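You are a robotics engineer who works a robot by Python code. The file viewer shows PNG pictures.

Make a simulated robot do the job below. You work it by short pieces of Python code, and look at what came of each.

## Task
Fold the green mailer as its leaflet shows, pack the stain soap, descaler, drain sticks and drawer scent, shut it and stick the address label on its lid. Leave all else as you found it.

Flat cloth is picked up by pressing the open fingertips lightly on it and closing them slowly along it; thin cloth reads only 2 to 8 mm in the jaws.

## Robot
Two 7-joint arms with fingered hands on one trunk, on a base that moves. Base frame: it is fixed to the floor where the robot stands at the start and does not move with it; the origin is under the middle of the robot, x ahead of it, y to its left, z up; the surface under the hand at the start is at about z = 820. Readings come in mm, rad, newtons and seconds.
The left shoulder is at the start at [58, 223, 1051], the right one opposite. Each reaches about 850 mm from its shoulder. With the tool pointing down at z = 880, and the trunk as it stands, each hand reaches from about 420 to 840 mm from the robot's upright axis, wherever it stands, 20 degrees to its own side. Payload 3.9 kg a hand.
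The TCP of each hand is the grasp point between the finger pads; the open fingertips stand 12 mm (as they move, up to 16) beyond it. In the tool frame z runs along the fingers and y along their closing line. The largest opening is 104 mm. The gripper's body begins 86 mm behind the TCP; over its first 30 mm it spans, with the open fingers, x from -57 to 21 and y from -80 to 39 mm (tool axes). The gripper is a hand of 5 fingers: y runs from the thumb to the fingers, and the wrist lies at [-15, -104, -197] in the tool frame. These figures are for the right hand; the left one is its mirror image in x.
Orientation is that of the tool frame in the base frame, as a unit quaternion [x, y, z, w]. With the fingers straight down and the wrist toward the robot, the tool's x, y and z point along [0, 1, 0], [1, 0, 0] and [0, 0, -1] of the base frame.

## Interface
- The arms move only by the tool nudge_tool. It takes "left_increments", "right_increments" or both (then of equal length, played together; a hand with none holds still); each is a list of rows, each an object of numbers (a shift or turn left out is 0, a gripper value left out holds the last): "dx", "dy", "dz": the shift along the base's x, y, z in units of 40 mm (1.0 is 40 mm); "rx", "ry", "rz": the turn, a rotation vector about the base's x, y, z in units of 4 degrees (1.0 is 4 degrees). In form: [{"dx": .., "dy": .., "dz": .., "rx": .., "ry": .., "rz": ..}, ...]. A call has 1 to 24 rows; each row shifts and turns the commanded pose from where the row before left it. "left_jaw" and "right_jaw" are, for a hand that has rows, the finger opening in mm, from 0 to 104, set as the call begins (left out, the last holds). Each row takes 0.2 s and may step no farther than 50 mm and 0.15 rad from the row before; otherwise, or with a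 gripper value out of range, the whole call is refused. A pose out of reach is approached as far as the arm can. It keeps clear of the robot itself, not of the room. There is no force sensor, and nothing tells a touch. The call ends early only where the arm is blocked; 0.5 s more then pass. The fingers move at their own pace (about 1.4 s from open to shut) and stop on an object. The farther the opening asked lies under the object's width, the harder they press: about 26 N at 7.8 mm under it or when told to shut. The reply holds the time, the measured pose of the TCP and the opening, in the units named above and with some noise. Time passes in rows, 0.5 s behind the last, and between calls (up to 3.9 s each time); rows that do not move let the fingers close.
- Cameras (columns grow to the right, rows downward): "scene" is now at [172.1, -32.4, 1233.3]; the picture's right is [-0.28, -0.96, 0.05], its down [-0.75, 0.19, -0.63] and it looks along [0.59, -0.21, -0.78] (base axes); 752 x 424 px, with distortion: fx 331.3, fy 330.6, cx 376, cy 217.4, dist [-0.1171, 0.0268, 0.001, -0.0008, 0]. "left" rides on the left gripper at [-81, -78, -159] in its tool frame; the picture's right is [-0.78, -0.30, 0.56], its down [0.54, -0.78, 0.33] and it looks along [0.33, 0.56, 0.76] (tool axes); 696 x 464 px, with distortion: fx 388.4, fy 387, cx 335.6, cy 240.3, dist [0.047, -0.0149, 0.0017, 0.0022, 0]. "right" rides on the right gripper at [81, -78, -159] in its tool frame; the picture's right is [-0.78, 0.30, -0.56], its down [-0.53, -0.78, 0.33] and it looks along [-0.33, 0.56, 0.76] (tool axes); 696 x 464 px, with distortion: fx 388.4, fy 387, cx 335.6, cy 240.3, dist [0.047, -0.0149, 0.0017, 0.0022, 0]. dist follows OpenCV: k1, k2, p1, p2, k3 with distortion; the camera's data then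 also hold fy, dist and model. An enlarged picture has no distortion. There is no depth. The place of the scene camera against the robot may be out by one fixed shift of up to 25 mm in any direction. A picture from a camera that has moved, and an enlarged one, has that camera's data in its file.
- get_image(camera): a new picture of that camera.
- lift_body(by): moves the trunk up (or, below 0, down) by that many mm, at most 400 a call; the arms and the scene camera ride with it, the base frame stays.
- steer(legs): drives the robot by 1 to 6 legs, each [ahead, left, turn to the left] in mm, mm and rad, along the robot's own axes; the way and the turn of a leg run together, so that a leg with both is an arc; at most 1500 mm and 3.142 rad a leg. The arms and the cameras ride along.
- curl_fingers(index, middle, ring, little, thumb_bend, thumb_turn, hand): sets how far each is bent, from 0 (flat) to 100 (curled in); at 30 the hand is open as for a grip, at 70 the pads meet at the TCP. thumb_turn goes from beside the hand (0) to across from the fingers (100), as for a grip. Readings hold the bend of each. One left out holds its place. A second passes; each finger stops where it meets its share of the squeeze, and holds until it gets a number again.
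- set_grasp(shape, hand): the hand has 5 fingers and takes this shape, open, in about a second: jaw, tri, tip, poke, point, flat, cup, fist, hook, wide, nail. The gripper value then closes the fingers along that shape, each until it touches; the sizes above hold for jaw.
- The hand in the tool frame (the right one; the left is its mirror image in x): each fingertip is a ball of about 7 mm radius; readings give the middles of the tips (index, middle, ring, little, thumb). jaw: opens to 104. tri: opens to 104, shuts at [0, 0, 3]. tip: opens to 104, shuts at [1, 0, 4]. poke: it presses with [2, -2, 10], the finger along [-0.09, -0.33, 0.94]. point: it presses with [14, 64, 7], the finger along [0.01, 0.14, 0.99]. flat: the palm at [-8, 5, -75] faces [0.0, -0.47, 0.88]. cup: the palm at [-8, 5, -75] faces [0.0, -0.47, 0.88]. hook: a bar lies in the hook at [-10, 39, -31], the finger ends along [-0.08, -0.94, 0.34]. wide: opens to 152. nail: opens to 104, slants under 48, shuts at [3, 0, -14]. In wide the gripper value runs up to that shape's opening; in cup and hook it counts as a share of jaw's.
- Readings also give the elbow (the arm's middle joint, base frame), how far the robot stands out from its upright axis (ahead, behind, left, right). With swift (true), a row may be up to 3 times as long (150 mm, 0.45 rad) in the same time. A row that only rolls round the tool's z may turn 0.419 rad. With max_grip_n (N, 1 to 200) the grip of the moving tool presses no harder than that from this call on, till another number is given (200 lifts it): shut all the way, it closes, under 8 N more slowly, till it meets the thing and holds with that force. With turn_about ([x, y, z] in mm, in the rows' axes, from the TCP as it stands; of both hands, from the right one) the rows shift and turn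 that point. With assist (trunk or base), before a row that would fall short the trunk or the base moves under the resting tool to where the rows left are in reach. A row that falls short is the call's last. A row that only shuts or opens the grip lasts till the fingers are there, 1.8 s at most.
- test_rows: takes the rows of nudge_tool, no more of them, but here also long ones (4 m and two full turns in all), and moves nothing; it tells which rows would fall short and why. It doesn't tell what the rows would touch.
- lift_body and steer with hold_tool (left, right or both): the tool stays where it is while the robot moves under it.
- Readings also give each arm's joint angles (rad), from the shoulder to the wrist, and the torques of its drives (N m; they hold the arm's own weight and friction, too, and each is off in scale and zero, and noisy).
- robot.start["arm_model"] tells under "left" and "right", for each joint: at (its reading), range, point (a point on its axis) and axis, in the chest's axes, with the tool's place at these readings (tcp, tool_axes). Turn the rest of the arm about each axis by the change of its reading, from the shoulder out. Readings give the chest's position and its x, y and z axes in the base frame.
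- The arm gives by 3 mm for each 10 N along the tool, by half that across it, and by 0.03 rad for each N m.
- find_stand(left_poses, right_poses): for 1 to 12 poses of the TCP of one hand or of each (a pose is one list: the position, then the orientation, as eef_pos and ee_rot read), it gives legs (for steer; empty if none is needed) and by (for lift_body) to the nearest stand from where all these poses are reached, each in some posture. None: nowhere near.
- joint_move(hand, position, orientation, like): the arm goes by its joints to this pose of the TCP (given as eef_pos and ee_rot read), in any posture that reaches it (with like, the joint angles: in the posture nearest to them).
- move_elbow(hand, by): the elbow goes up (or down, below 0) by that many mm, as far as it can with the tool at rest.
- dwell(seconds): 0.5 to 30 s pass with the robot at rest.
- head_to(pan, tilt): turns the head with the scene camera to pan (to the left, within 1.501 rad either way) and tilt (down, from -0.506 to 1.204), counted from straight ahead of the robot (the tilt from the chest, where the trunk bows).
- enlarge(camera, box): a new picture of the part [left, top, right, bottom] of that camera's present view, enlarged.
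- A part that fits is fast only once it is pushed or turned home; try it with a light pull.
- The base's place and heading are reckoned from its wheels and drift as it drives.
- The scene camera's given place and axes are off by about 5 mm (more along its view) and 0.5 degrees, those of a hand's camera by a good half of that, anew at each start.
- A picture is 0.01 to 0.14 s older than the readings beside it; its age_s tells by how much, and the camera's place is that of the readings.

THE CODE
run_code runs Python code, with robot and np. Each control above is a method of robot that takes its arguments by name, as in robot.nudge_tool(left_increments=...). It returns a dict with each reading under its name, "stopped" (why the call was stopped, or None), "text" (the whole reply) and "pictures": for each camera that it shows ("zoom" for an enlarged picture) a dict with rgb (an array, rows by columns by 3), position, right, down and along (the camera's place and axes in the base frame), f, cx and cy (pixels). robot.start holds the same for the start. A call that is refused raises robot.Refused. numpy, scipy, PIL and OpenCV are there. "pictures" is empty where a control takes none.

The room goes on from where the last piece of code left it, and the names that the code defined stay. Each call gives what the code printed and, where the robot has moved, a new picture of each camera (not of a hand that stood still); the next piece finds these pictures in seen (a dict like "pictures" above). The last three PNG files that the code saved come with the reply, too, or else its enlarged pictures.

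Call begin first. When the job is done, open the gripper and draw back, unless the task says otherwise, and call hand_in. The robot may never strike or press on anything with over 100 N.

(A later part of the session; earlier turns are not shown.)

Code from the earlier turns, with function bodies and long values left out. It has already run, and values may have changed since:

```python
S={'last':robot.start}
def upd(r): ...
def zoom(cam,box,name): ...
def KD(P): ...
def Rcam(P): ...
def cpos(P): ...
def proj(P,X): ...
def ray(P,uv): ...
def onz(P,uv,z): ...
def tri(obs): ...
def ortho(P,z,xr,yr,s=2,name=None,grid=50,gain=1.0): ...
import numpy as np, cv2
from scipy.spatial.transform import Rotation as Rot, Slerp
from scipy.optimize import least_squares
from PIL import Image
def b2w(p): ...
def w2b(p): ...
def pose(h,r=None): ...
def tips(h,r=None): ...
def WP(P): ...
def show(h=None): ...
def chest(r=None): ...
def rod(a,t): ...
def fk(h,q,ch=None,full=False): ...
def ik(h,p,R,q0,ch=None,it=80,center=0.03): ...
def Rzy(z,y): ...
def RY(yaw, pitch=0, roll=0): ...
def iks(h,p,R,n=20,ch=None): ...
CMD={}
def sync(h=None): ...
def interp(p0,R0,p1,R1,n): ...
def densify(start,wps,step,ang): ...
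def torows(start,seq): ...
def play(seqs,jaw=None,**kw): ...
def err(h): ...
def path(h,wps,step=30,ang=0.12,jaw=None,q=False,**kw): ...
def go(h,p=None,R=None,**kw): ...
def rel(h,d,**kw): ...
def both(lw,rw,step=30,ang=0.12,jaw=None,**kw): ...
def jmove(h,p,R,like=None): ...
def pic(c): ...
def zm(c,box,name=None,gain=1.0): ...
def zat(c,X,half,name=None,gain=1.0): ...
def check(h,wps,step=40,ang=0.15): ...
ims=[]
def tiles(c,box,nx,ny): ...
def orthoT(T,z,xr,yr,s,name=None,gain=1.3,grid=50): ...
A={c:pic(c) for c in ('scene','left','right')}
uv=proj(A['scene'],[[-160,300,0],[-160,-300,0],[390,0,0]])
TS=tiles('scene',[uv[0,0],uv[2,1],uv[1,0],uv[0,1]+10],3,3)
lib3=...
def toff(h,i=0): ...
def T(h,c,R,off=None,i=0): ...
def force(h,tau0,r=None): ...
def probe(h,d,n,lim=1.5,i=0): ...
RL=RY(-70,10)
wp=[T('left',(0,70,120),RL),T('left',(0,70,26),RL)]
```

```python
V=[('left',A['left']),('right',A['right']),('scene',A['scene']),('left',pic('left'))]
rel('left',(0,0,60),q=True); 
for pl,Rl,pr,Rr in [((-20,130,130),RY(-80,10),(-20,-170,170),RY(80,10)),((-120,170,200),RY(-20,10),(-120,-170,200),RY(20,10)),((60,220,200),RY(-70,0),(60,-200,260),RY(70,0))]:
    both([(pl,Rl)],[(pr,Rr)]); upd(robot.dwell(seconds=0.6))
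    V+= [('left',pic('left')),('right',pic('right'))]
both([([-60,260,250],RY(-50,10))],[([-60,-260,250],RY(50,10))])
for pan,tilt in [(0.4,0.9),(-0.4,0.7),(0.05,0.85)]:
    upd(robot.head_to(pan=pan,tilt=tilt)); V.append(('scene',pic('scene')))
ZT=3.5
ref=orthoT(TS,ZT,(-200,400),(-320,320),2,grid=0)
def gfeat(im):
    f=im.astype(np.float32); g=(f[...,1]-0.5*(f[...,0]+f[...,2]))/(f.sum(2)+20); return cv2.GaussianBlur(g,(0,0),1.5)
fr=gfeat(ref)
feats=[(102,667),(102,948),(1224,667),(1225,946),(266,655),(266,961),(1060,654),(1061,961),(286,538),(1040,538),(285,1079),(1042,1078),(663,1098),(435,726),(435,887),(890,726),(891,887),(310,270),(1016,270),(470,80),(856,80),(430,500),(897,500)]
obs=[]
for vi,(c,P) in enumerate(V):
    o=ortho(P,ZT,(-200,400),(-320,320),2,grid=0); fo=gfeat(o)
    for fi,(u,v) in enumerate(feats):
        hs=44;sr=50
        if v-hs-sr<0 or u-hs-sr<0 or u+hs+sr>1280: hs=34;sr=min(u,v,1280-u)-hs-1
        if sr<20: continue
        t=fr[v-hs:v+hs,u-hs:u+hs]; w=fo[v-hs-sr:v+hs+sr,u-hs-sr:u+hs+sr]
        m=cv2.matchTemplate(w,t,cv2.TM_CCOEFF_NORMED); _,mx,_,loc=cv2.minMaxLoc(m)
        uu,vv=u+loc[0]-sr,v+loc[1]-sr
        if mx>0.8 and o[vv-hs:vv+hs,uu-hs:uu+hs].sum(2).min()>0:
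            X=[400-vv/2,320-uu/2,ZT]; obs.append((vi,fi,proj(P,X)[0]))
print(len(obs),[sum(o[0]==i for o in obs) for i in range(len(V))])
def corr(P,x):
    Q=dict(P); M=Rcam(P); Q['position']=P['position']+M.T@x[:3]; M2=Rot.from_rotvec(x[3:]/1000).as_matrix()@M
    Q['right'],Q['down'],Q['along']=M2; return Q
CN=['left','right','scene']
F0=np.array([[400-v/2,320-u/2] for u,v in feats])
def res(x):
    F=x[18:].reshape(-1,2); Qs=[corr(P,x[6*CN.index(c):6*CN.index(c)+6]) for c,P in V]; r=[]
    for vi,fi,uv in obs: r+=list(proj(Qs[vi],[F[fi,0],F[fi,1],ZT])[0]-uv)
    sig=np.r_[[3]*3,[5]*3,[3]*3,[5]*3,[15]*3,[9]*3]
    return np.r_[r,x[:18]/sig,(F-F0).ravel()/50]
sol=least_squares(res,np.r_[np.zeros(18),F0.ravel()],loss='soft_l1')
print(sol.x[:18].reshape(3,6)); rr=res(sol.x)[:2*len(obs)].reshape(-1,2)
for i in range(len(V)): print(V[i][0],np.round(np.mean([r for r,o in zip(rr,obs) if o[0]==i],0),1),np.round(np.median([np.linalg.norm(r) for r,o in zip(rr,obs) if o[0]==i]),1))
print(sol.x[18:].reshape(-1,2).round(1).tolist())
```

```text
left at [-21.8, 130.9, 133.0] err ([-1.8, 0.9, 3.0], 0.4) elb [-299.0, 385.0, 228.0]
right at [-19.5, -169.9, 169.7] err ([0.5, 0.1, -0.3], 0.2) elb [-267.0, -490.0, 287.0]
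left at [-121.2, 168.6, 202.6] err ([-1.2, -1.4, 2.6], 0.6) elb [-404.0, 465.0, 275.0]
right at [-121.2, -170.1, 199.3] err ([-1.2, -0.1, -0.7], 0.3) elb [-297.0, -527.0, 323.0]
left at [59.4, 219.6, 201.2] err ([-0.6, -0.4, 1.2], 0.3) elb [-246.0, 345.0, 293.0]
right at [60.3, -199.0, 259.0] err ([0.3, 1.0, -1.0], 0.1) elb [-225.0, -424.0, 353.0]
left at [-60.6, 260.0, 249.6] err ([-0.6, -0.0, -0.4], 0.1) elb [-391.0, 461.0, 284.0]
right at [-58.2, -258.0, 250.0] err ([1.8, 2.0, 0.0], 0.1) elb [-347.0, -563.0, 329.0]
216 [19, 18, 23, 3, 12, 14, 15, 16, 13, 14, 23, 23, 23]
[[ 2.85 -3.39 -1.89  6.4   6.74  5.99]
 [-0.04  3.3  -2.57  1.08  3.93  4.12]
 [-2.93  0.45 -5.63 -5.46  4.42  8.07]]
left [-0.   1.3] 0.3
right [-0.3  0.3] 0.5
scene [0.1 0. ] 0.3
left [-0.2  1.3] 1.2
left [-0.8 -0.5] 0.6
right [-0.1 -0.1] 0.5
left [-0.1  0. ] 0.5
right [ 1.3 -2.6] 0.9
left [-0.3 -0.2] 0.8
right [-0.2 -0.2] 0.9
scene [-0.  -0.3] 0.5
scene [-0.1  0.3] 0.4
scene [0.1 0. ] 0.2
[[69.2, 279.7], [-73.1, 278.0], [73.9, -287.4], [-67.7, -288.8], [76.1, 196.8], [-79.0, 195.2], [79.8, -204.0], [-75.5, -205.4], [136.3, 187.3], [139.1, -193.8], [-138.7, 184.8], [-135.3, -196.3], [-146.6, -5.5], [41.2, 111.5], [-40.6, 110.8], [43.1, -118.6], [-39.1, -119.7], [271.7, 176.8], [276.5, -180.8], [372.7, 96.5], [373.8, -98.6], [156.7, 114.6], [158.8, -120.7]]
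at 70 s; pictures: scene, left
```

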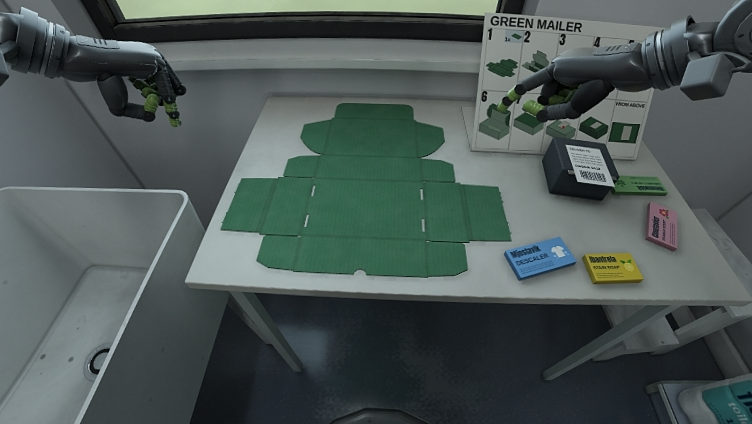

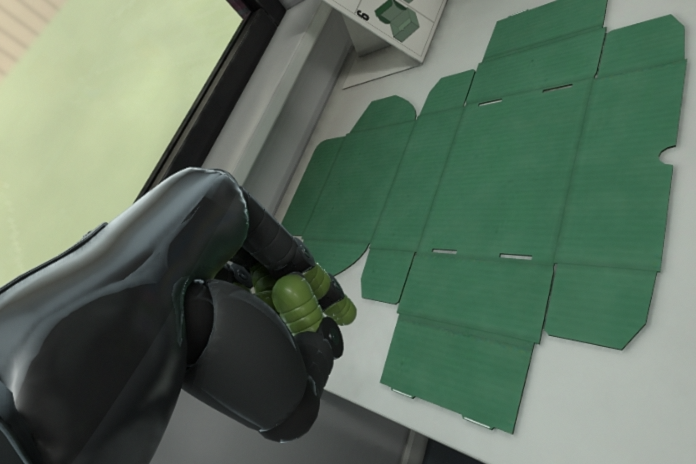

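```python
CAL={c:sol.x[6*i:6*i+6].copy() for i,c in enumerate(CN)}
lib4=r'''
def pic(c): return corr(WP(robot.get_image(camera=c)['pictures'][c]),CAL[c])
def zm(c,box,name=None,gain=1.0):
    z=corr(WP(robot.enlarge(camera=c,box=[int(b) for b in box])['pictures']['zoom']),CAL[c])
    if name: Image.fromarray(np.clip(z['rgb']*float(gain),0,255).astype(np.uint8)).save(name)
    return z
def save(ims,name,cols=2,gain=1.0):
    ims=[(i['rgb'] if isinstance(i,dict) else i) for i in ims]; H=max(i.shape[0] for i in ims); Wd=max(i.shape[1] for i in ims)
    ims=[np.pad(i,((0,H-i.shape[0]),(0,Wd-i.shape[1]),(0,0))) for i in ims]
    cols=min(cols,len(ims))
    while len(ims)%cols: ims.append(ims[0]*0)
    Image.fromarray(np.clip(np.vstack([np.hstack(ims[i:i+cols]) for i in range(0,len(ims),cols)])*float(gain),0,255).astype(np.uint8)).save(name)
# blank model: name:(parent, hinge point xy, outward dir xy, polygon xy)
PAN={'base':(None,None,None,[(-76.5,-120.5),(-76.5,120.5),(76.5,120.5),(76.5,-120.5)]),
 'F':('base',(-76.5,0),(-1,0),[(-76.5,-118.7),(-155.5,-118.7),(-155.5,-11),(-145,-5),(-145,5),(-155.5,11),(-155.5,118.7),(-76.5,118.7)]),
 'B':('base',(76.5,0),(1,0),[(76.5,-118.7),(155,-118.7),(155,118.7),(76.5,118.7)]),
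 'lid':('B',(155,0),(1,0),[(155,-110.2),(303.5,-110.2),(303.5,110.2),(155,110.2)]),
 'tuck':('lid',(303.5,0),(1,0),[(303.5,-105),(355,-105),(369,-99),(375,-84),(375,84),(369,99),(355,105),(303.5,105)])}
for s,n in ((1,'l'),(-1,'r')):
    m=lambda L:[(x,y*s) for x,y in L]
    PAN['Fe'+n]=('F',(0,118.7*s),(0,s),m([(-80,118.7),(-80,190.5),(-138,190.5),(-150.5,166),(-153.5,118.7)]))
    PAN['Be'+n]=('B',(0,118.7*s),(0,s),m([(80,118.7),(80,190.5),(137,190.5),(149.5,166),(152.5,118.7)]))
    PAN['S'+n]=('base',(0,120.5*s),(0,s),m([(-78,120.5),(-78,200.5),(78,200.5),(78,120.5)]))
    PAN['P'+n]=('S'+n,(0,200.5*s),(0,s),m([(-74.5,200.5),(-74.5,207.5),(74.5,207.5),(74.5,200.5)]))
    PAN['I'+n]=('P'+n,(0,207.5*s),(0,s),m([(-74.5,207.5),(-71,283.5),(71,283.5),(74.5,207.5)]))
    PAN['W'+n]=('lid',(0,110.2*s),(0,s),m([(157.5,110.2),(160,123),(168,138),(187,157),(219,179),(273,179),(297,110.2)]))
BX=dict(x=1.0,y=-4.3,yaw=0.5)
HZ=2.0
def ptf(n,B=None):
    B=B or BX
    if n=='base': return Rot.from_euler('z',B['yaw'],degrees=True).as_matrix(),np.array([B['x'],B['y'],0.])
    par,hp,d,_=PAN[n]; R,t=ptf(par,B); a=np.array([d[1],-d[0],0.]); Ri=rod(a,np.radians(B.get(n,0))); h=np.array([hp[0],hp[1],HZ])
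    return R@Ri,t+R@(h-Ri@h)
def pp(n,x,y,z=HZ,B=None,**kw):
    if kw: B=dict(B or BX,**kw)
    R,t=ptf(n,B); return R@np.array([x,y,z],float)+t
def bw(x,y,z): return pp('base',x,y,z)
def overlay(P,B=None,names=None,gain=1.4,z=3.5):
    im=np.clip(P['rgb']*float(gain),0,255).astype(np.uint8).copy()
    for n in (names or PAN):
        poly=np.array(PAN[n][3],float); pts=[]
        for a,b in zip(poly,np.roll(poly,-1,0)): pts+=[a+(b-a)*k/6 for k in range(6)]
        R,t=ptf(n,B); X=np.c_[np.array(pts),np.full(len(pts),z)]@R.T+t; uv=proj(P,X)
        if (uv>-5000).all(): cv2.polylines(im,[(uv*8).astype(np.int32)],True,(255,60,60),1,cv2.LINE_AA,3)
    return im
def fitbox(obs,free,z=3.5):
    # obs: (P,panel,(x,y),uv)
    def f(v):
        B=dict(BX,**dict(zip(free,v))); return np.concatenate([proj(P,pp(n,xy[0],xy[1],z,B))[0]-uv for P,n,xy,uv in obs])
    s=least_squares(f,[BX.get(k,0) for k in free]); BX.update({k:round(float(x),1) for k,x in zip(free,s.x)}); print({k:BX[k] for k in free},'res',np.round(s.fun,1))
'''
open('lib4.py','w').write(lib4); exec(lib4)
z=zat('scene',(60,0,0),190); Image.fromarray(overlay(z)).save('z1.png')
upd(robot.set_grasp(shape='nail',hand='right'))
go('right',[-120,-150,220],RY(90,0))
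ims=[]
for w in (48,30):
    r=path('right',[(None,None)]*6,jaw=w); print(r['right_bend'],r['right_fingertips'])
    ims.append(zat('scene',pose('right')[0]+np.array([0,0,15]),64)); ims.append(zat('right',tips('right')[[0,4]].mean(0),110))
save(ims,'z2.png',gain=1.4)
```

```text
right at [-118.6, -148.6, 218.3] err ([1.4, 1.4, -1.7], 0.4) w 98.1 elb [-266.0, -493.0, 325.0]
right at [-118.5, -149.6, 219.1] err ([1.5, 0.4, -0.9], 0.3) w 48.5 elb [-264.0, -493.0, 322.0]
[59.0, 93.0, 95.0, 96.0, 39.0, 100.0] [[0.9, 31.8, -14.0], [-9.1, -4.0, -47.1], [-25.4, -6.9, -54.3], [-36.9, -8.0, -61.5], [0.9, -31.2, -13.9]]
right at [-118.5, -149.6, 219.1] err ([1.5, 0.4, -0.9], 0.3) w 31.5 elb [-264.0, -493.0, 322.0]
[70.0, 93.0, 95.0, 96.0, 50.0, 100.0] [[1.2, 22.4, -15.0], [-9.1, -4.0, -47.1], [-25.4, -6.9, -54.3], [-36.9, -8.0, -61.5], [1.2, -22.7, -15.6]]
at 77 s; pictures: scene, right, z1.png, z2.png
```

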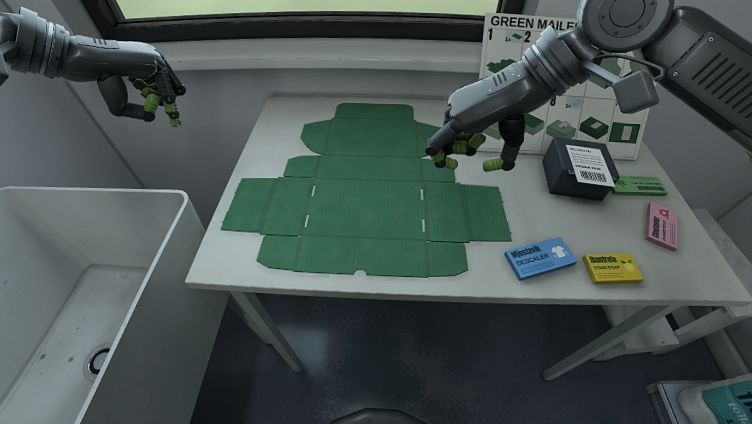

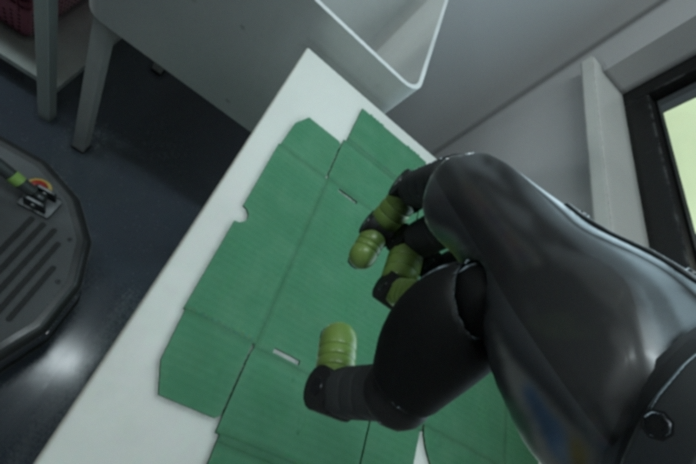

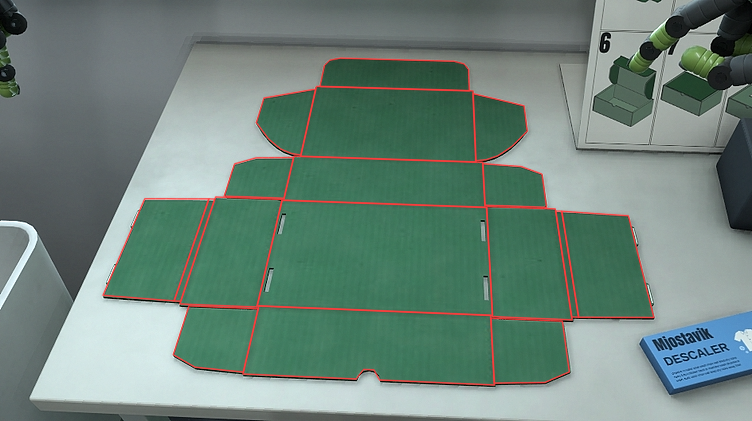

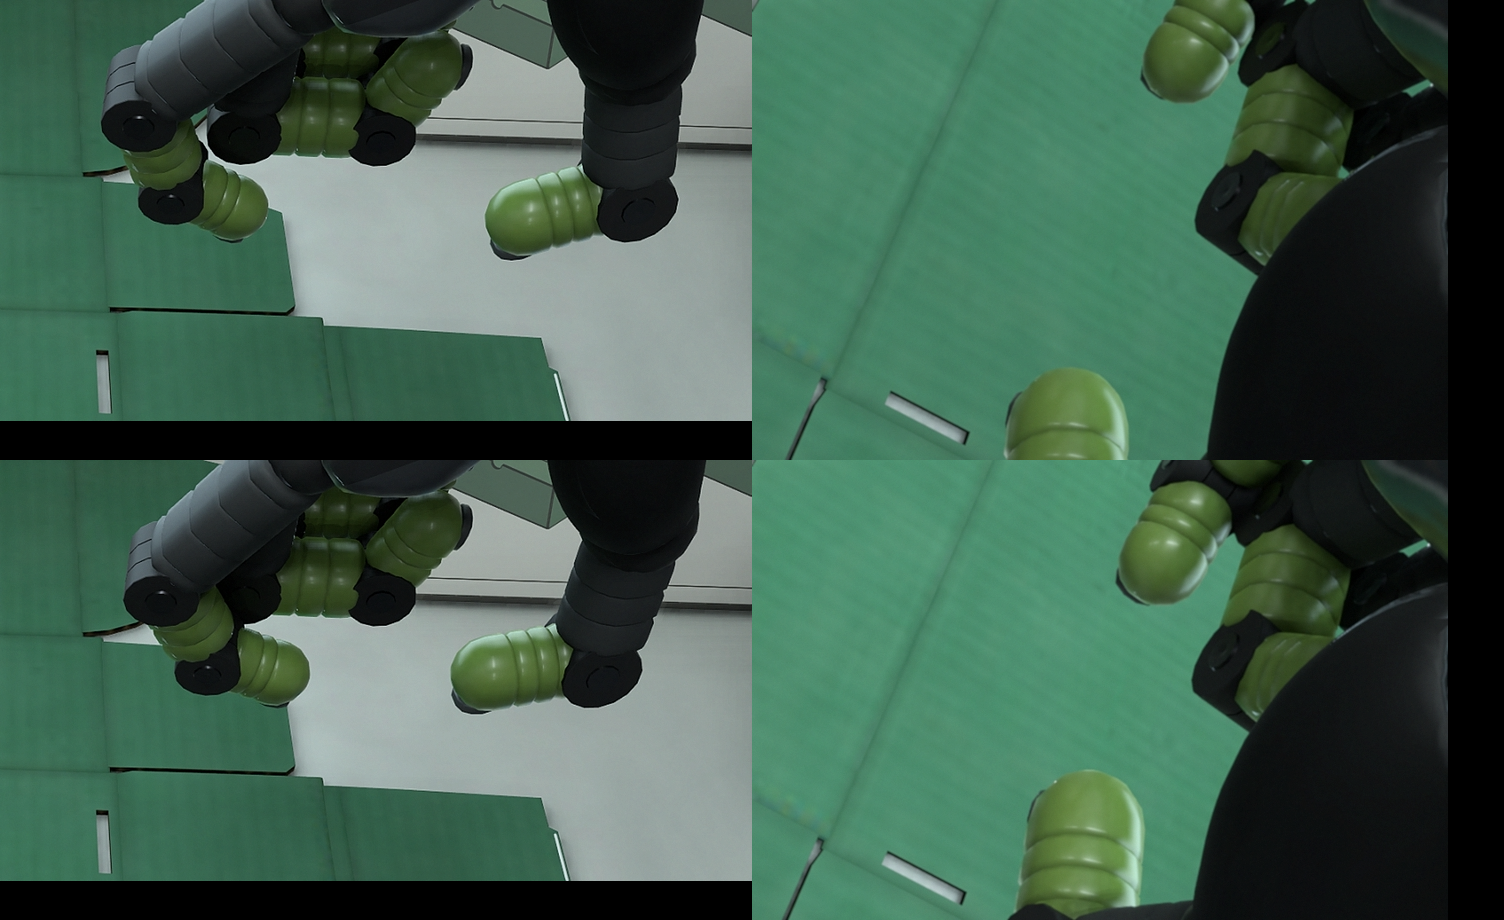

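```python
r=path('right',[(None,None)]*4,jaw=46)
r=upd(robot.curl_fingers(index=0,middle=0,ring=0,little=0,hand='right')); print(r['right_bend'],r['right_fingertips'])
RL=RY(-75,10)
path('left',[T('left',(25,75,100),RL),T('left',(25,75,18),RL)])
tau=np.array(S['last']['left_joint torques'])
path('left',[T('left',(25,75,6),RL)],step=4); print(force('left',tau),tips('left')[0])
RR=RY(15,3)
wp=[T('right',(-169,-65,150),RR,i=4),T('right',(-169,-65,24),RR,i=4)]
if check('right',wp): path('right',wp)
print(tips('right'))
```

```text
right at [-118.5, -149.6, 219.1] err ([1.5, 0.4, -0.9], 0.3) w 46.5 elb [-264.0, -493.0, 322.0]
[36.0, 77.0, 79.0, 81.0, 39.0, 100.0] [[8.7, 55.6, -8.0], [-9.7, 10.4, -20.6], [-27.0, 3.2, -29.5], [-38.9, 0.8, -39.1], [0.6, -31.0, -15.4]]
left at [26.7, 76.8, 20.4] err ([-0.7, -0.3, -0.2], 0.4) w 0.0 elb [-276.0, 327.0, 180.0]
left at [27.1, 76.5, 13.5] err ([-0.4, -0.6, 4.9], 0.4) w 0.0 elb [-278.0, 324.0, 178.0]
[0.86 0.29 3.73] [24.14 74.96 10.09]
 ok margin 0.28 lowest elbow 234 q [ 1.31  0.44 -1.7   2.09  0.49 -1.42  1.51]
right at [-135.6, -56.8, 9.2] err ([2.5, 0.6, -1.0], 0.3) w 112.6 elb [-225.0, -401.0, 237.0]
[[ -46.86  -21.19   36.99]
 [ -31.87  -39.83   35.01]
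 [ -34.32  -62.44   38.28]
 [ -49.96  -89.01   48.79]
 [-166.4   -64.41   23.08]]
at 87 s; pictures: scene, right, left
```

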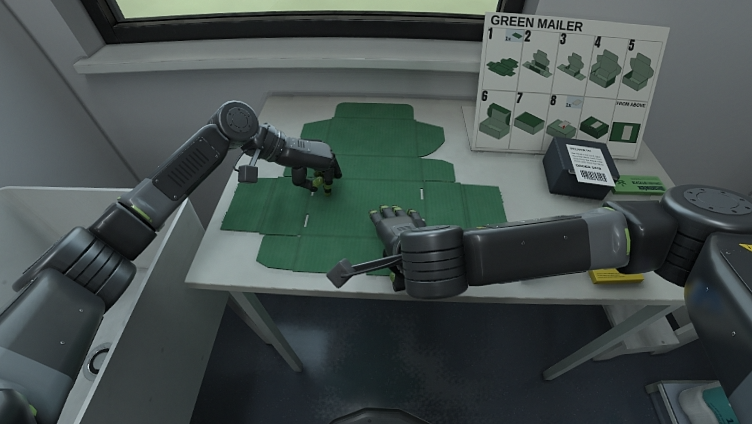

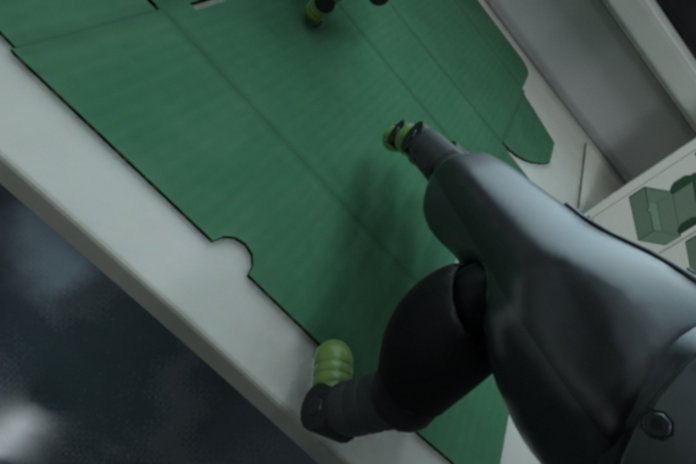

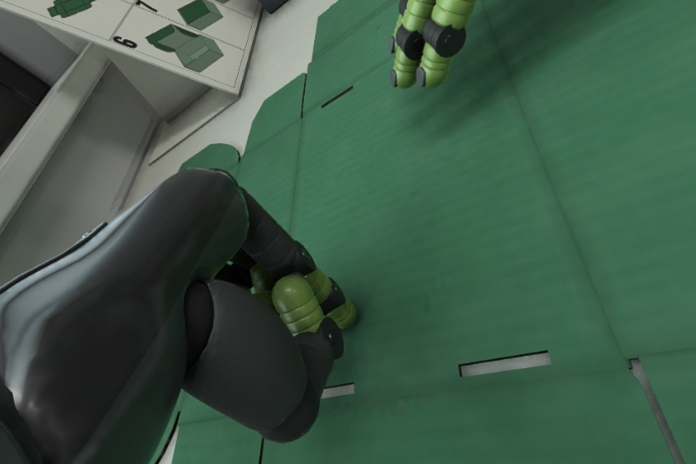

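```python
lib5=r'''
def force(h,tau0,r=None,i=0):
    r=r or S['last']; q=np.array(r[h+'_joint angles']); p_,RR_,pts,axs=fk(h,q,chest(r),True); c=tips(h,r)[i]
    J=np.cross(axs,(c-pts)/1000); d=np.array(r[h+'_joint torques'])-tau0; w=np.array([1,1,1,1,4,4,4.])
    return -np.linalg.lstsq(J*w[:,None],d*w,rcond=None)[0]
def tq(h): return np.array(S['last'][h+'_joint torques'])
def probe(h,d,n,flim=2.5,i=0,tau0=None,lim=3.5):
    d=np.array(d,float); u=d/np.linalg.norm(d); off=toff(h,i); e0=None
    for k in range(n):
        r=rel(h,d,q=True); t=tips(h)[i]; tc=CMD[h][0]+CMD[h][1].apply(off); e=float((tc-t)@u)
        if e0 is None: e0=e
        if tau0 is None: tau0=tq(h)
        F=force(h,tau0,i=i)
        print(k,'tip',np.round(t,1),'lag',round(e-e0,1),'F',np.round(F,1),'ft',r[h+'_fingertips'][i])
        if -F@u>flim or e-e0>lim: return t
'''
open('lib5.py','w').write(lib5); exec(lib5)
rel('left',(0,0,-2))
rel('right',(-3,0,-5))
probe('right',(0,0,-1.5),10,i=4)
save([zat('right',tips('right')[4],90),zat('left',tips('right')[4],90)],'z1.png',gain=1.3)
```

```text
left at [27.8, 78.1, 13.1] err ([0.4, 1.0, 6.5], 0.7) w 0.0 elb [-278.0, 325.0, 177.0]
right at [-139.8, -57.0, 4.4] err ([1.3, 0.3, -0.8], 0.3) w 112.6 elb [-227.0, -399.0, 234.0]
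0 tip [-171.6  -64.    18.1] lag 0.0 F [-0. -0. -0.] ft [0.6, -31.0, -15.4]
1 tip [-172.6  -65.6   15.6] lag -1.0 F [-0.7 -0.3  1.5] ft [0.6, -31.0, -15.4]
2 tip [-171.7  -64.2   13.9] lag -1.2 F [-0.1 -0.1  0.1] ft [0.6, -31.0, -15.4]
3 tip [-172.5  -63.9   12.8] lag -0.8 F [-0.2  0.  -0. ] ft [0.6, -31.0, -15.4]
4 tip [-172.8  -64.6   11.3] lag -0.8 F [-0.1 -0.7  0.4] ft [0.6, -31.0, -15.4]
5 tip [-172.6  -64.3   10.5] lag -0.1 F [-0.4  0.   0.5] ft [0.6, -31.0, -15.4]
6 tip [-171.8  -64.4    9.9] lag 0.8 F [0.5 0.1 1. ] ft [0.6, -31.0, -15.4]
7 tip [-173.2  -64.9    8.9] lag 1.3 F [1.4 1.2 2.3] ft [0.9, -30.3, -15.3]
8 tip [-172.8  -66.4    8.1] lag 2.0 F [-0.5 -0.7  5.9] ft [-1.0, -30.6, -14.6]
at 93 s; pictures: scene, right, z1.png
```

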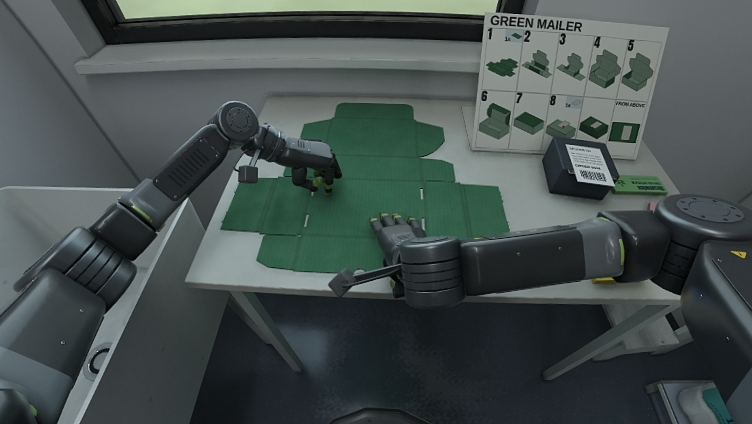

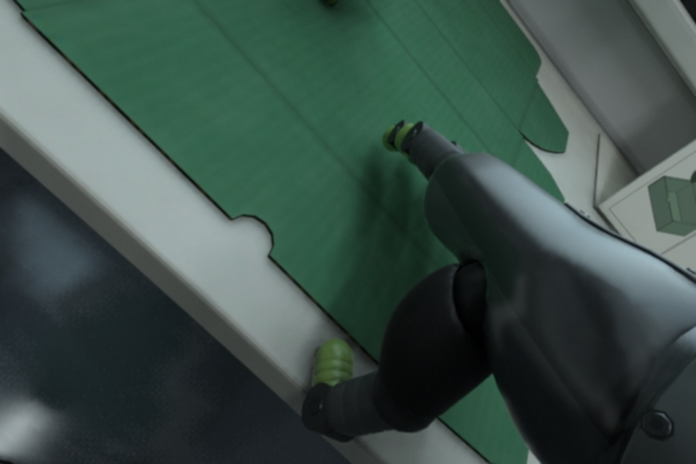

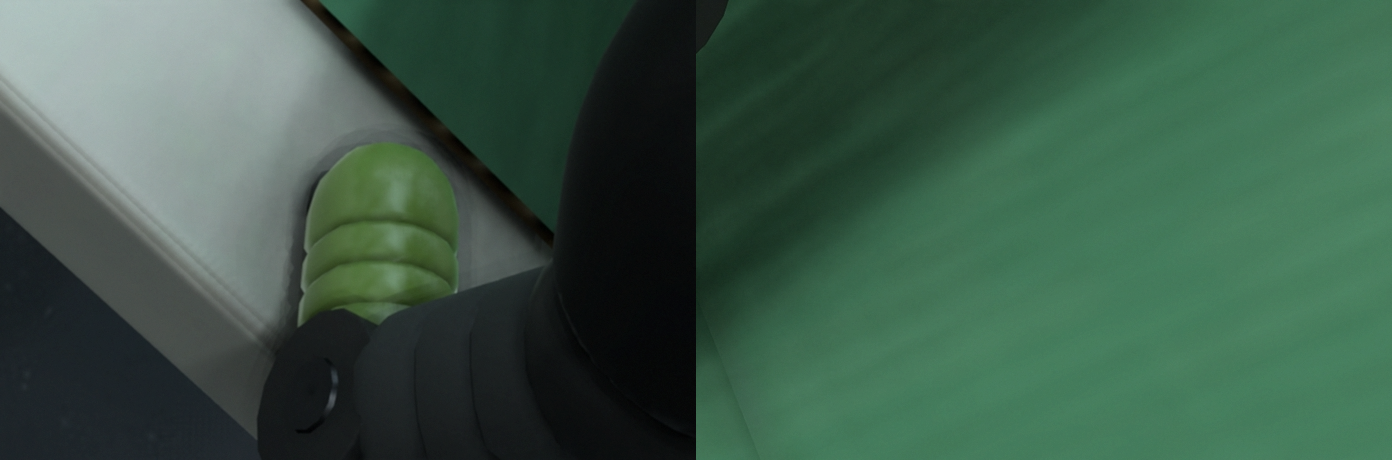

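```python
rel('right',(0,0,1.0))
tau=tq('right')
probe('right',(2.5,0,0),9,i=4,flim=7,lim=6)
save([zat('right',tips('right')[4],110),overlay(zat('scene',(0,100,0),120))],'z1.png',gain=1.0)
```

```text
right at [-142.9, -57.2, -5.1] err ([-1.7, 0.2, 2.2], 0.3) w 111.9 elb [-226.0, -401.0, 226.0]
0 tip [-170.5  -64.7    8.2] lag 0.0 F [-0. -0. -0.] ft [0.2, -30.8, -14.7]
1 tip [-168.1  -64.2    7.8] lag 0.2 F [-0.   0.1  1.7] ft [0.2, -30.8, -14.7]
2 tip [-165.2  -64.6    7.6] lag -0.3 F [ 0.4  0.4 -1. ] ft [0.2, -30.8, -14.7]
3 tip [-162.4  -64.6    7.4] lag -0.5 F [0.6 0.1 0. ] ft [0.2, -30.8, -14.7]
4 tip [-160.   -63.8    8.4] lag -0.4 F [-1.6 -0.7  2.8] ft [0.2, -30.8, -14.7]
5 tip [-161.4  -63.     7.6] lag 3.4 F [-2.9 -1.1  2. ] ft [2.1, -31.8, -13.9]
6 tip [-158.2  -64.4    8. ] lag 2.7 F [-4.7 -0.4  2.4] ft [2.1, -31.8, -13.9]
7 tip [-155.7  -63.     8.5] lag 2.8 F [-5.3 -1.5  3.1] ft [2.1, -31.8, -13.9]
8 tip [-155.3  -63.3    7.8] lag 4.8 F [-5.3 -1.6  4.2] ft [2.1, -31.8, -13.9]
at 98 s; pictures: scene, right, z1.png
```

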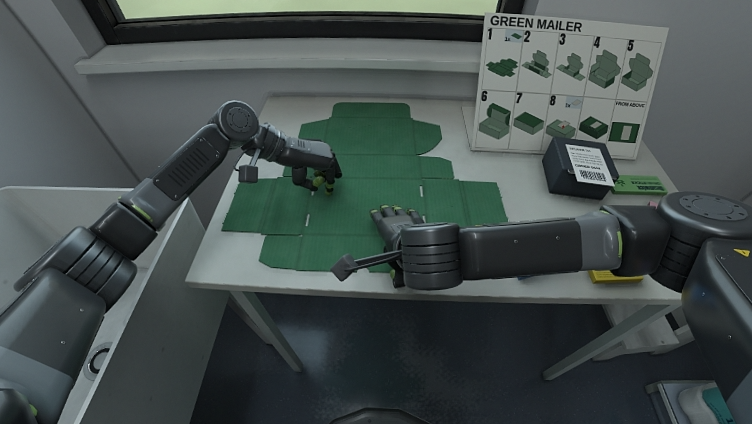

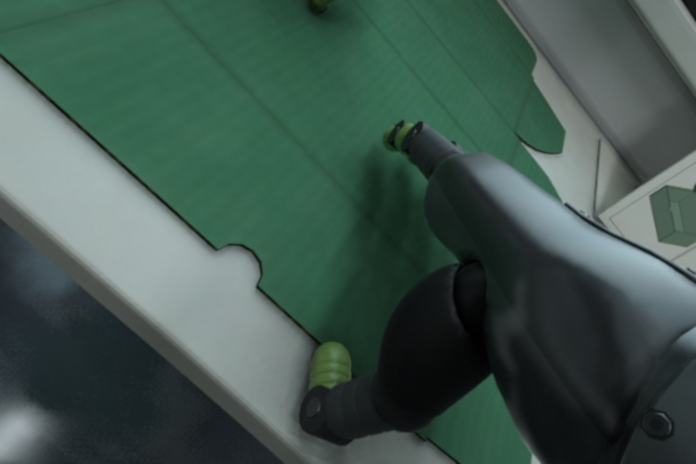

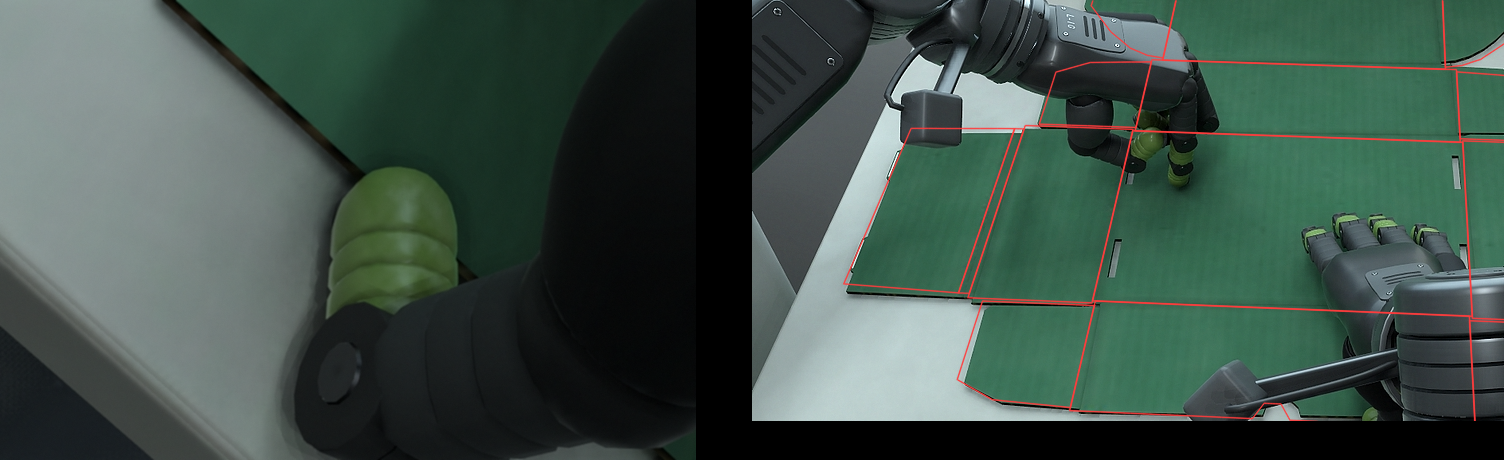

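```python
ims=[]
for d in [(0.5,0,4),(1,0,4),(1,0,4)]:
    rel('right',d,q=True); print(tips('right')[4],force('right',tau,i=4)); 
    ims.append(zat('right',tips('right')[4],130))
ims.append(zat('scene',(-150,0,0),100))
save(ims,'z1.png',gain=1.3)
```

```text
[-152.13  -63.41    7.78] [-3.69 -0.56 -5.82]
[-151.49  -64.06   11.89] [-1.96  0.2  -7.85]
[-146.14  -65.13   15.92] [ 1.39  1.53 -8.17]
at 100 s; pictures: scene, right, z1.png
```

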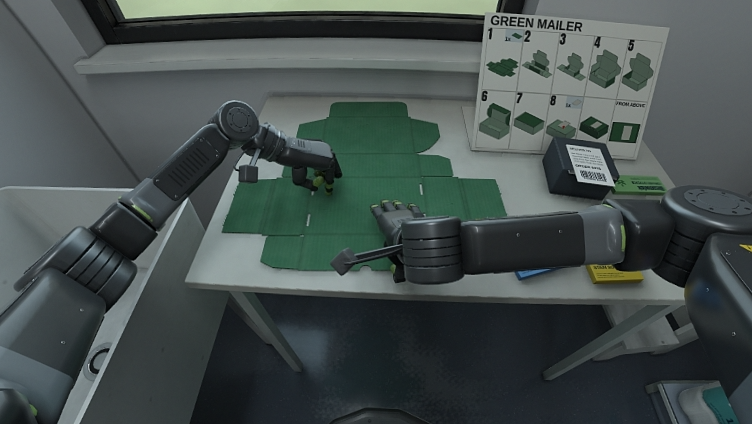

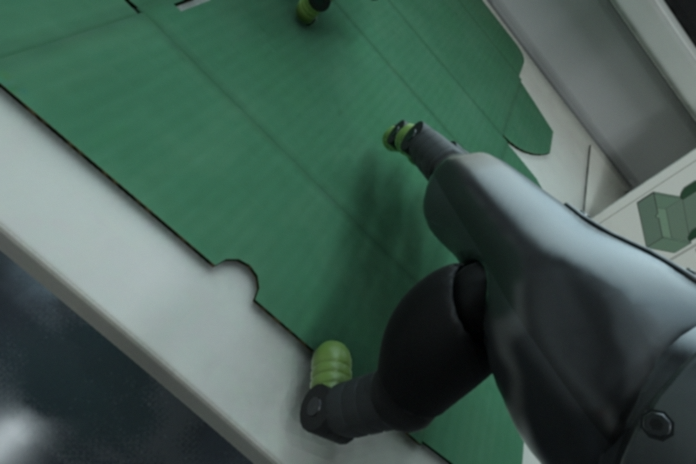

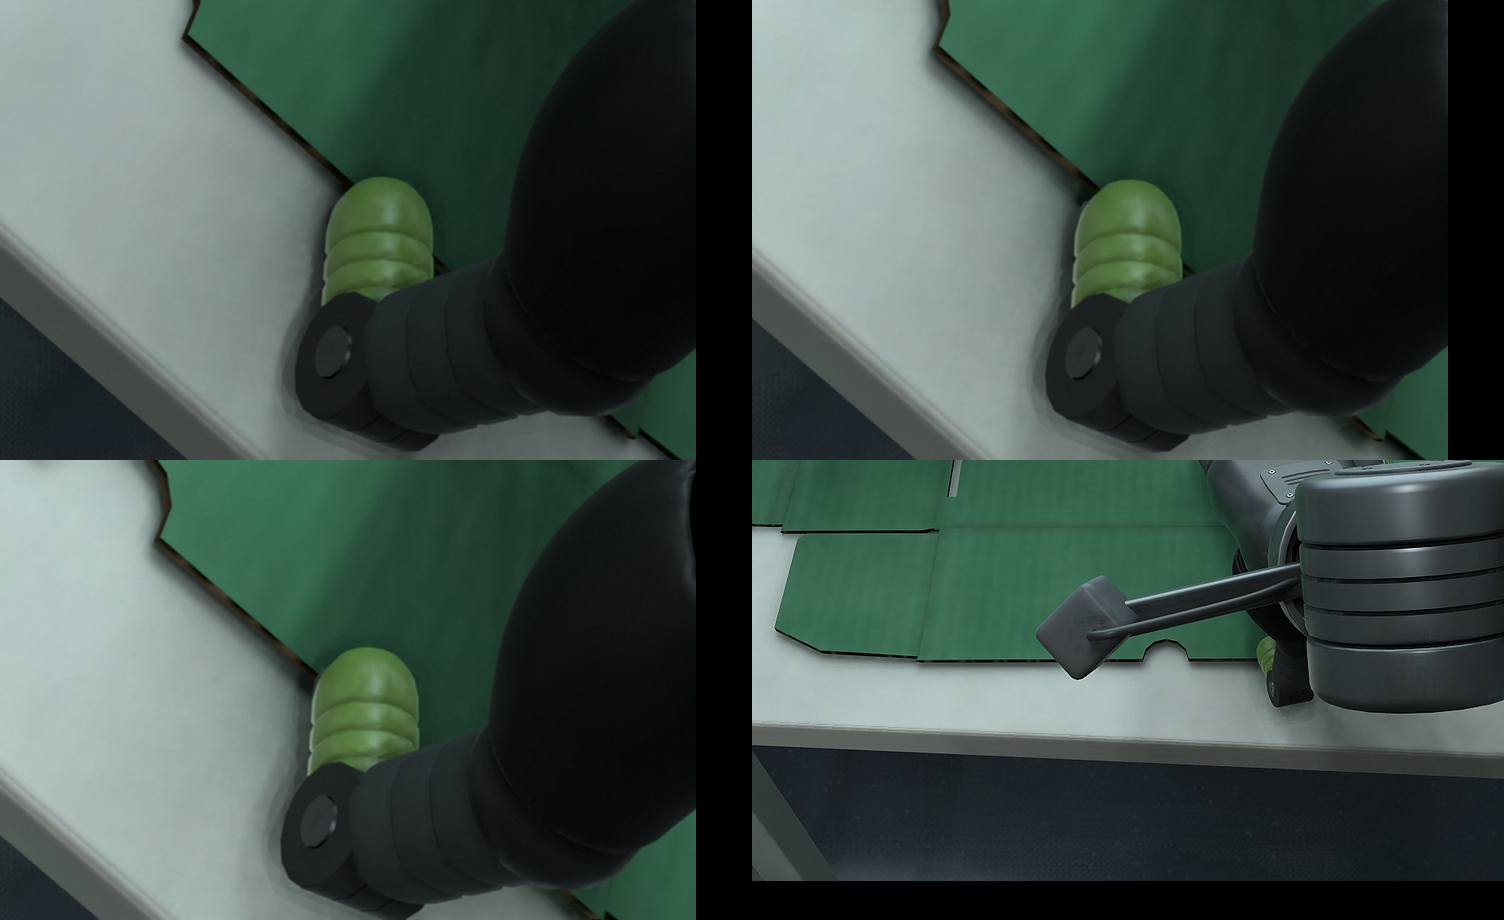

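```python
lib6=r'''
from scipy.optimize import minimize
def classes(P):
    f=cv2.GaussianBlur(P['rgb'].astype(np.float32),(0,0),0.6); R_,G,B=f[...,0],f[...,1],f[...,2]; s=R_+G+B+1
    green=(G>R_*1.35)&(B>R_*0.98)&(G>B*1.12)&(G>22)
    table=(np.abs(G-R_)/s<0.035)&(np.abs(G-B)/s<0.035)&(s/3>95)
    return green,table
def sil(P,B,names=None):
    H,Wd=P['rgb'].shape[:2]; m=np.zeros((H,Wd),np.uint8)
    for n in (names or PAN):
        poly=np.array(PAN[n][3],float); pts=np.concatenate([[a,(2*a+b)/3,(a+2*b)/3] for a,b in zip(poly,np.roll(poly,-1,0))])
        R,t=ptf(n,B); uv=proj(P,np.c_[pts,np.full(len(pts),3.0)]@R.T+t)
        if (uv>-5000).all(): cv2.fillPoly(m,[(np.clip(uv,-3000,3000)*16).astype(np.int32)],255,cv2.LINE_AA,4)
    return m.astype(np.float32)/255
def autofit(Ps,free,step=3.0):
    C=[classes(P) for P in Ps]
    def f(v):
        B=dict(BX,**dict(zip(free,v))); c=0
        for P,(g,t) in zip(Ps,C):
            m=sil(P,B); c+=(m[t].sum()+(1-m[g]).sum())
        return c
    x0=np.array([BX.get(k,0) for k in free],float); st=np.array([step*(1 if k in('x','y') else 0.3 if k=='yaw' else 2) for k in free])
    s=minimize(f,x0,method='Nelder-Mead',options=dict(initial_simplex=np.vstack([x0,x0+np.diag(st)]),xatol=0.1,fatol=2,maxfev=120*len(free)))
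    BX.update({k:round(float(x),1) for k,x in zip(free,s.x)}); print('fit',{k:BX[k] for k in free},round(s.fun))
'''
open('lib6.py','w').write(lib6); exec(lib6)
rel('right',(-25,0,25))
upd(robot.curl_fingers(index=95,middle=95,ring=95,little=95,hand='right')); upd(robot.dwell(seconds=1))
print(S['last']['right_fingertips'])
tp=tq('left')
rel('left',(0,0,20)); PO=np.array([-2.3,1.3,3.2])
path('left',[T('left',(15,15,25),RL,PO),T('left',(15,15,16),RL,PO)],step=10); tauL=tq('left')
for z in (10,6,2,-1):
    path('left',[T('left',(15,15,z),RL,PO)],step=4,q=True); print(z,force('left',tauL),tips('left')[0],toff('left'))
z=zat('scene',(60,0,0),190); autofit([z],['x','y','yaw']); Image.fromarray(overlay(z)).save('z1.png')
```

```text
right at [-142.0, -56.6, 30.4] err ([-0.9, 0.7, 0.7], 0.1) w 112.6 elb [-223.0, -402.0, 245.0]
[[7.2, 9.2, -1.2], [-9.8, 6.2, 1.5], [-27.4, 2.3, -3.3], [-39.3, 4.5, -16.1], [1.5, -31.0, -13.9]]
left at [26.2, 78.0, 28.0] err ([-1.2, 0.9, 1.4], 0.5) w 0.0 elb [-274.0, 328.0, 182.0]
left at [17.3, 16.3, 21.4] err ([0.6, -1.1, 2.5], 0.5) w 0.0 elb [-267.0, 304.0, 171.0]
10 [0.05 0.15 0.48] [13.12 17.15 11.15] [-2.9 -1.8  2.5]
6 [-0.7  -0.92  3.86] [12.51 16.79 10.14] [-2.9 -1.8  2.5]
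2 [-1.57  0.85 10.69] [12.07 18.12  9.65] [-3.  -3.3  2.3]
-1 [-2.27  1.49 15.34] [11.99 17.96 10.02] [-3.3 -2.9  2.1]
fit {'x': 6.5, 'y': -5.8, 'yaw': 3.6} 2235
at 108 s; pictures: scene, right, left, z1.png
```

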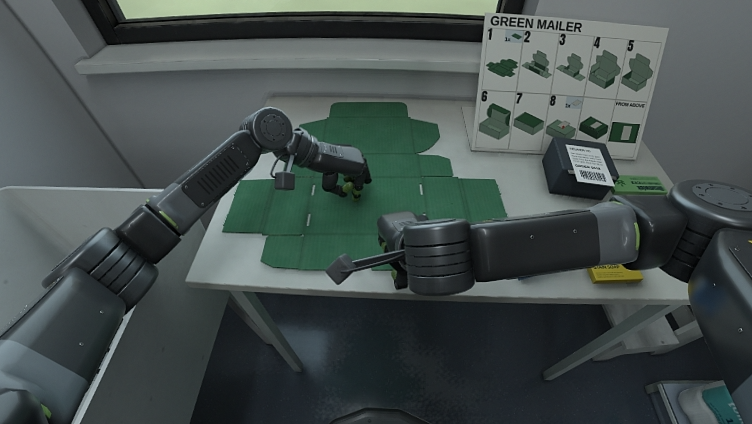

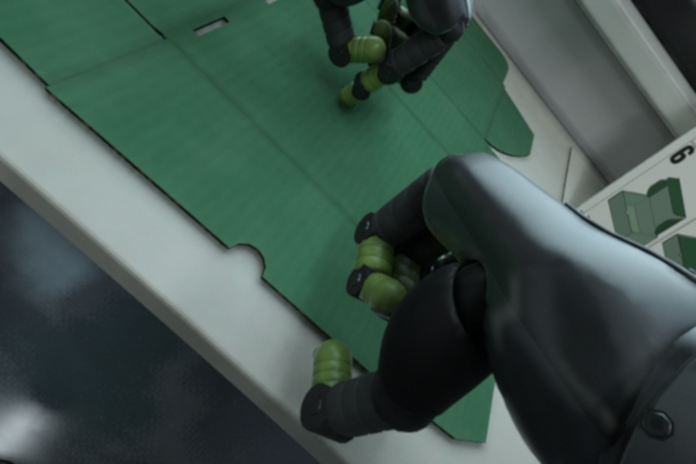

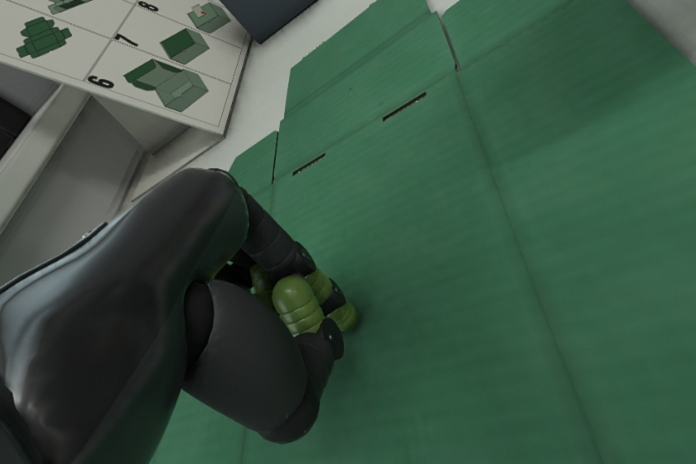

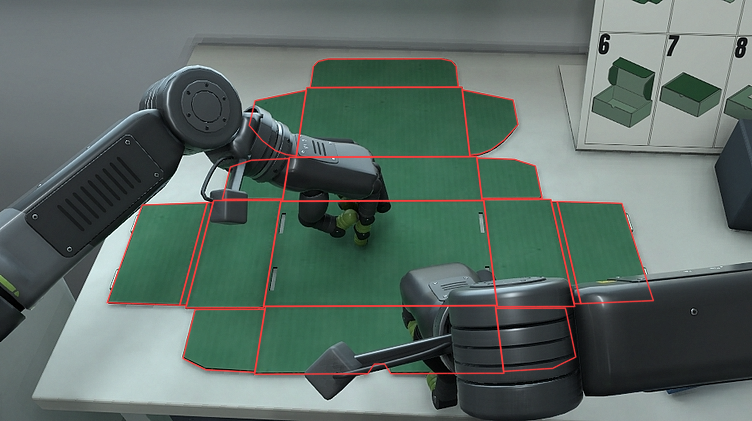

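```python
print(S['last']['right_fingertips'])
TO=np.array([0.8,-31.0,-14.5]); RR=RY(8,3)
def thumbF(th,r,yb=-35,off=(-5,8.5),R=None):
    t=np.radians(th); c=bw(-76.5-r*np.cos(t)+off[0],yb,1.5+r*np.sin(t)+off[1]); return T('right',c,R or RR,TO)
p,R=thumbF(0,90); path('right',[(p+[0,0,15],R)]); path('right',[(p+[0,0,3],R),(p+[0,0,-2],R)],step=4); print(tips('right'))
rel('right',(2,0,0),q=True); tauR=tq('right')
probe('right',(3,0,0),7,i=4,flim=7,lim=9,tau0=tauR)
zat('right',tips('right')[4],130,'z1.png',1.3)
```

```text
[[4.9, -11.9, -49.2], [-9.3, -11.9, -48.4], [-24.3, -14.9, -53.7], [-33.1, -13.1, -59.3], [1.5, -31.0, -13.9]]
right at [-132.9, -47.2, 13.2] err ([-1.9, 0.6, 1.1], 0.3) w 24.5 elb [-220.0, -378.0, 234.0]
right at [-130.8, -48.4, -4.3] err ([0.2, -0.5, 0.6], 0.3) w 24.5 elb [-225.0, -379.0, 223.0]
[[-145.63  -45.36   44.25]
 [-143.63  -59.42   43.49]
 [-144.78  -74.71   48.67]
 [-142.05  -83.2    54.38]
 [-162.34  -51.23    8.07]]
0 tip [-156.8  -50.4    8.8] lag 0.0 F [ 0.2  0.  -0.6] ft [1.5, -31.0, -13.9]
1 tip [-153.4  -50.1    7.8] lag -0.4 F [-0.3 -0.1  0.9] ft [1.5, -31.0, -13.9]
2 tip [-151.5  -50.3    7.3] lag 0.7 F [-0.4 -0.5  0.2] ft [1.5, -31.0, -13.9]
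3 tip [-150.6  -50.3    7.4] lag 2.8 F [-1.6 -0.7  0.3] ft [1.3, -31.0, -13.1]
4 tip [-148.1  -52.2    8.2] lag 3.3 F [-4.8 -1.1  1.1] ft [1.1, -31.7, -13.4]
5 tip [-147.8  -52.4    7.6] lag 6.0 F [-8.5 -1.6  4.4] ft [0.7, -34.0, -13.7]
at 115 s; pictures: scene, right, z1.png
```

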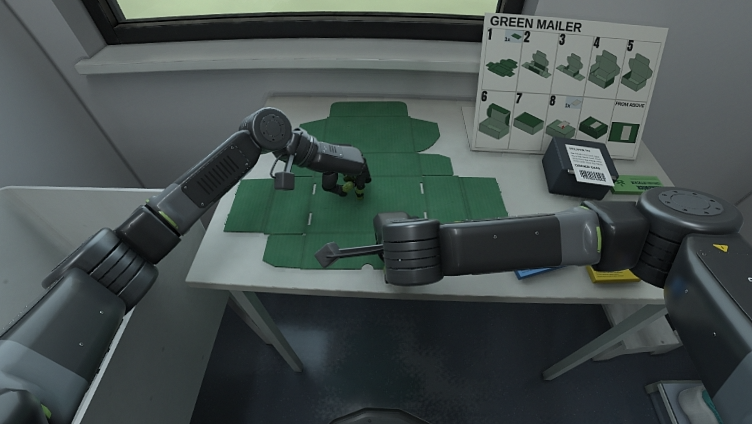

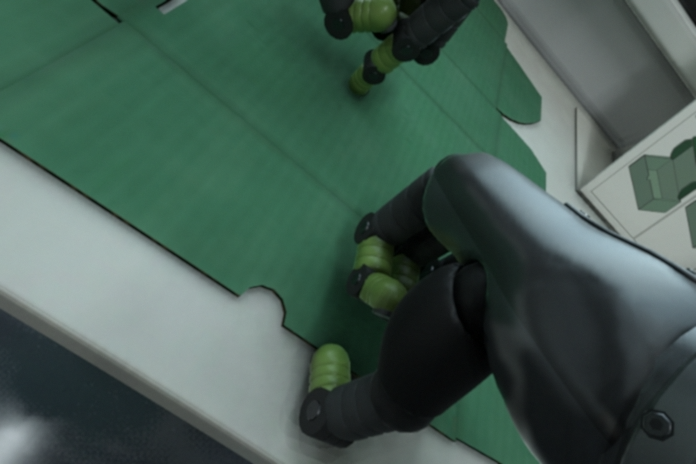

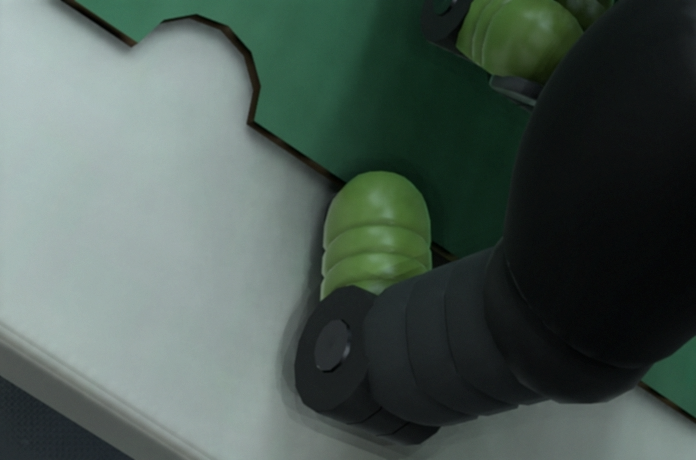

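```python
p0=CMD['right'][0].copy(); ims=[]
def arcd(th,r=79): t=np.radians(th); return np.array([r*(1-np.cos(t)),0,r*np.sin(t)])
for th in (4,8,13,20):
    go('right',p0+arcd(th),step=2.5,q=True); print(th,tips('right')[4],force('right',tauR,i=4),toff('right',4))
    ims.append(zat('right',tips('right')[4],170))
save(ims,'z1.png',gain=1.3)
```

```text
4 [-147.35  -51.2     9.12] [-7.35 -1.65 -0.52] [  1.7 -33.9 -12.5]
8 [-146.41  -51.89   15.16] [-6.81 -0.88 -2.88] [  1.7 -33.9 -12.5]
13 [-139.04  -52.08   27.49] [-0.01  0.26 -0.67] [  1.1 -30.9 -15.5]
20 [-137.26  -51.15   35.77] [-0.23  0.19 -0.77] [  1.1 -30.9 -15.5]
at 120 s; pictures: scene, right, z1.png
```

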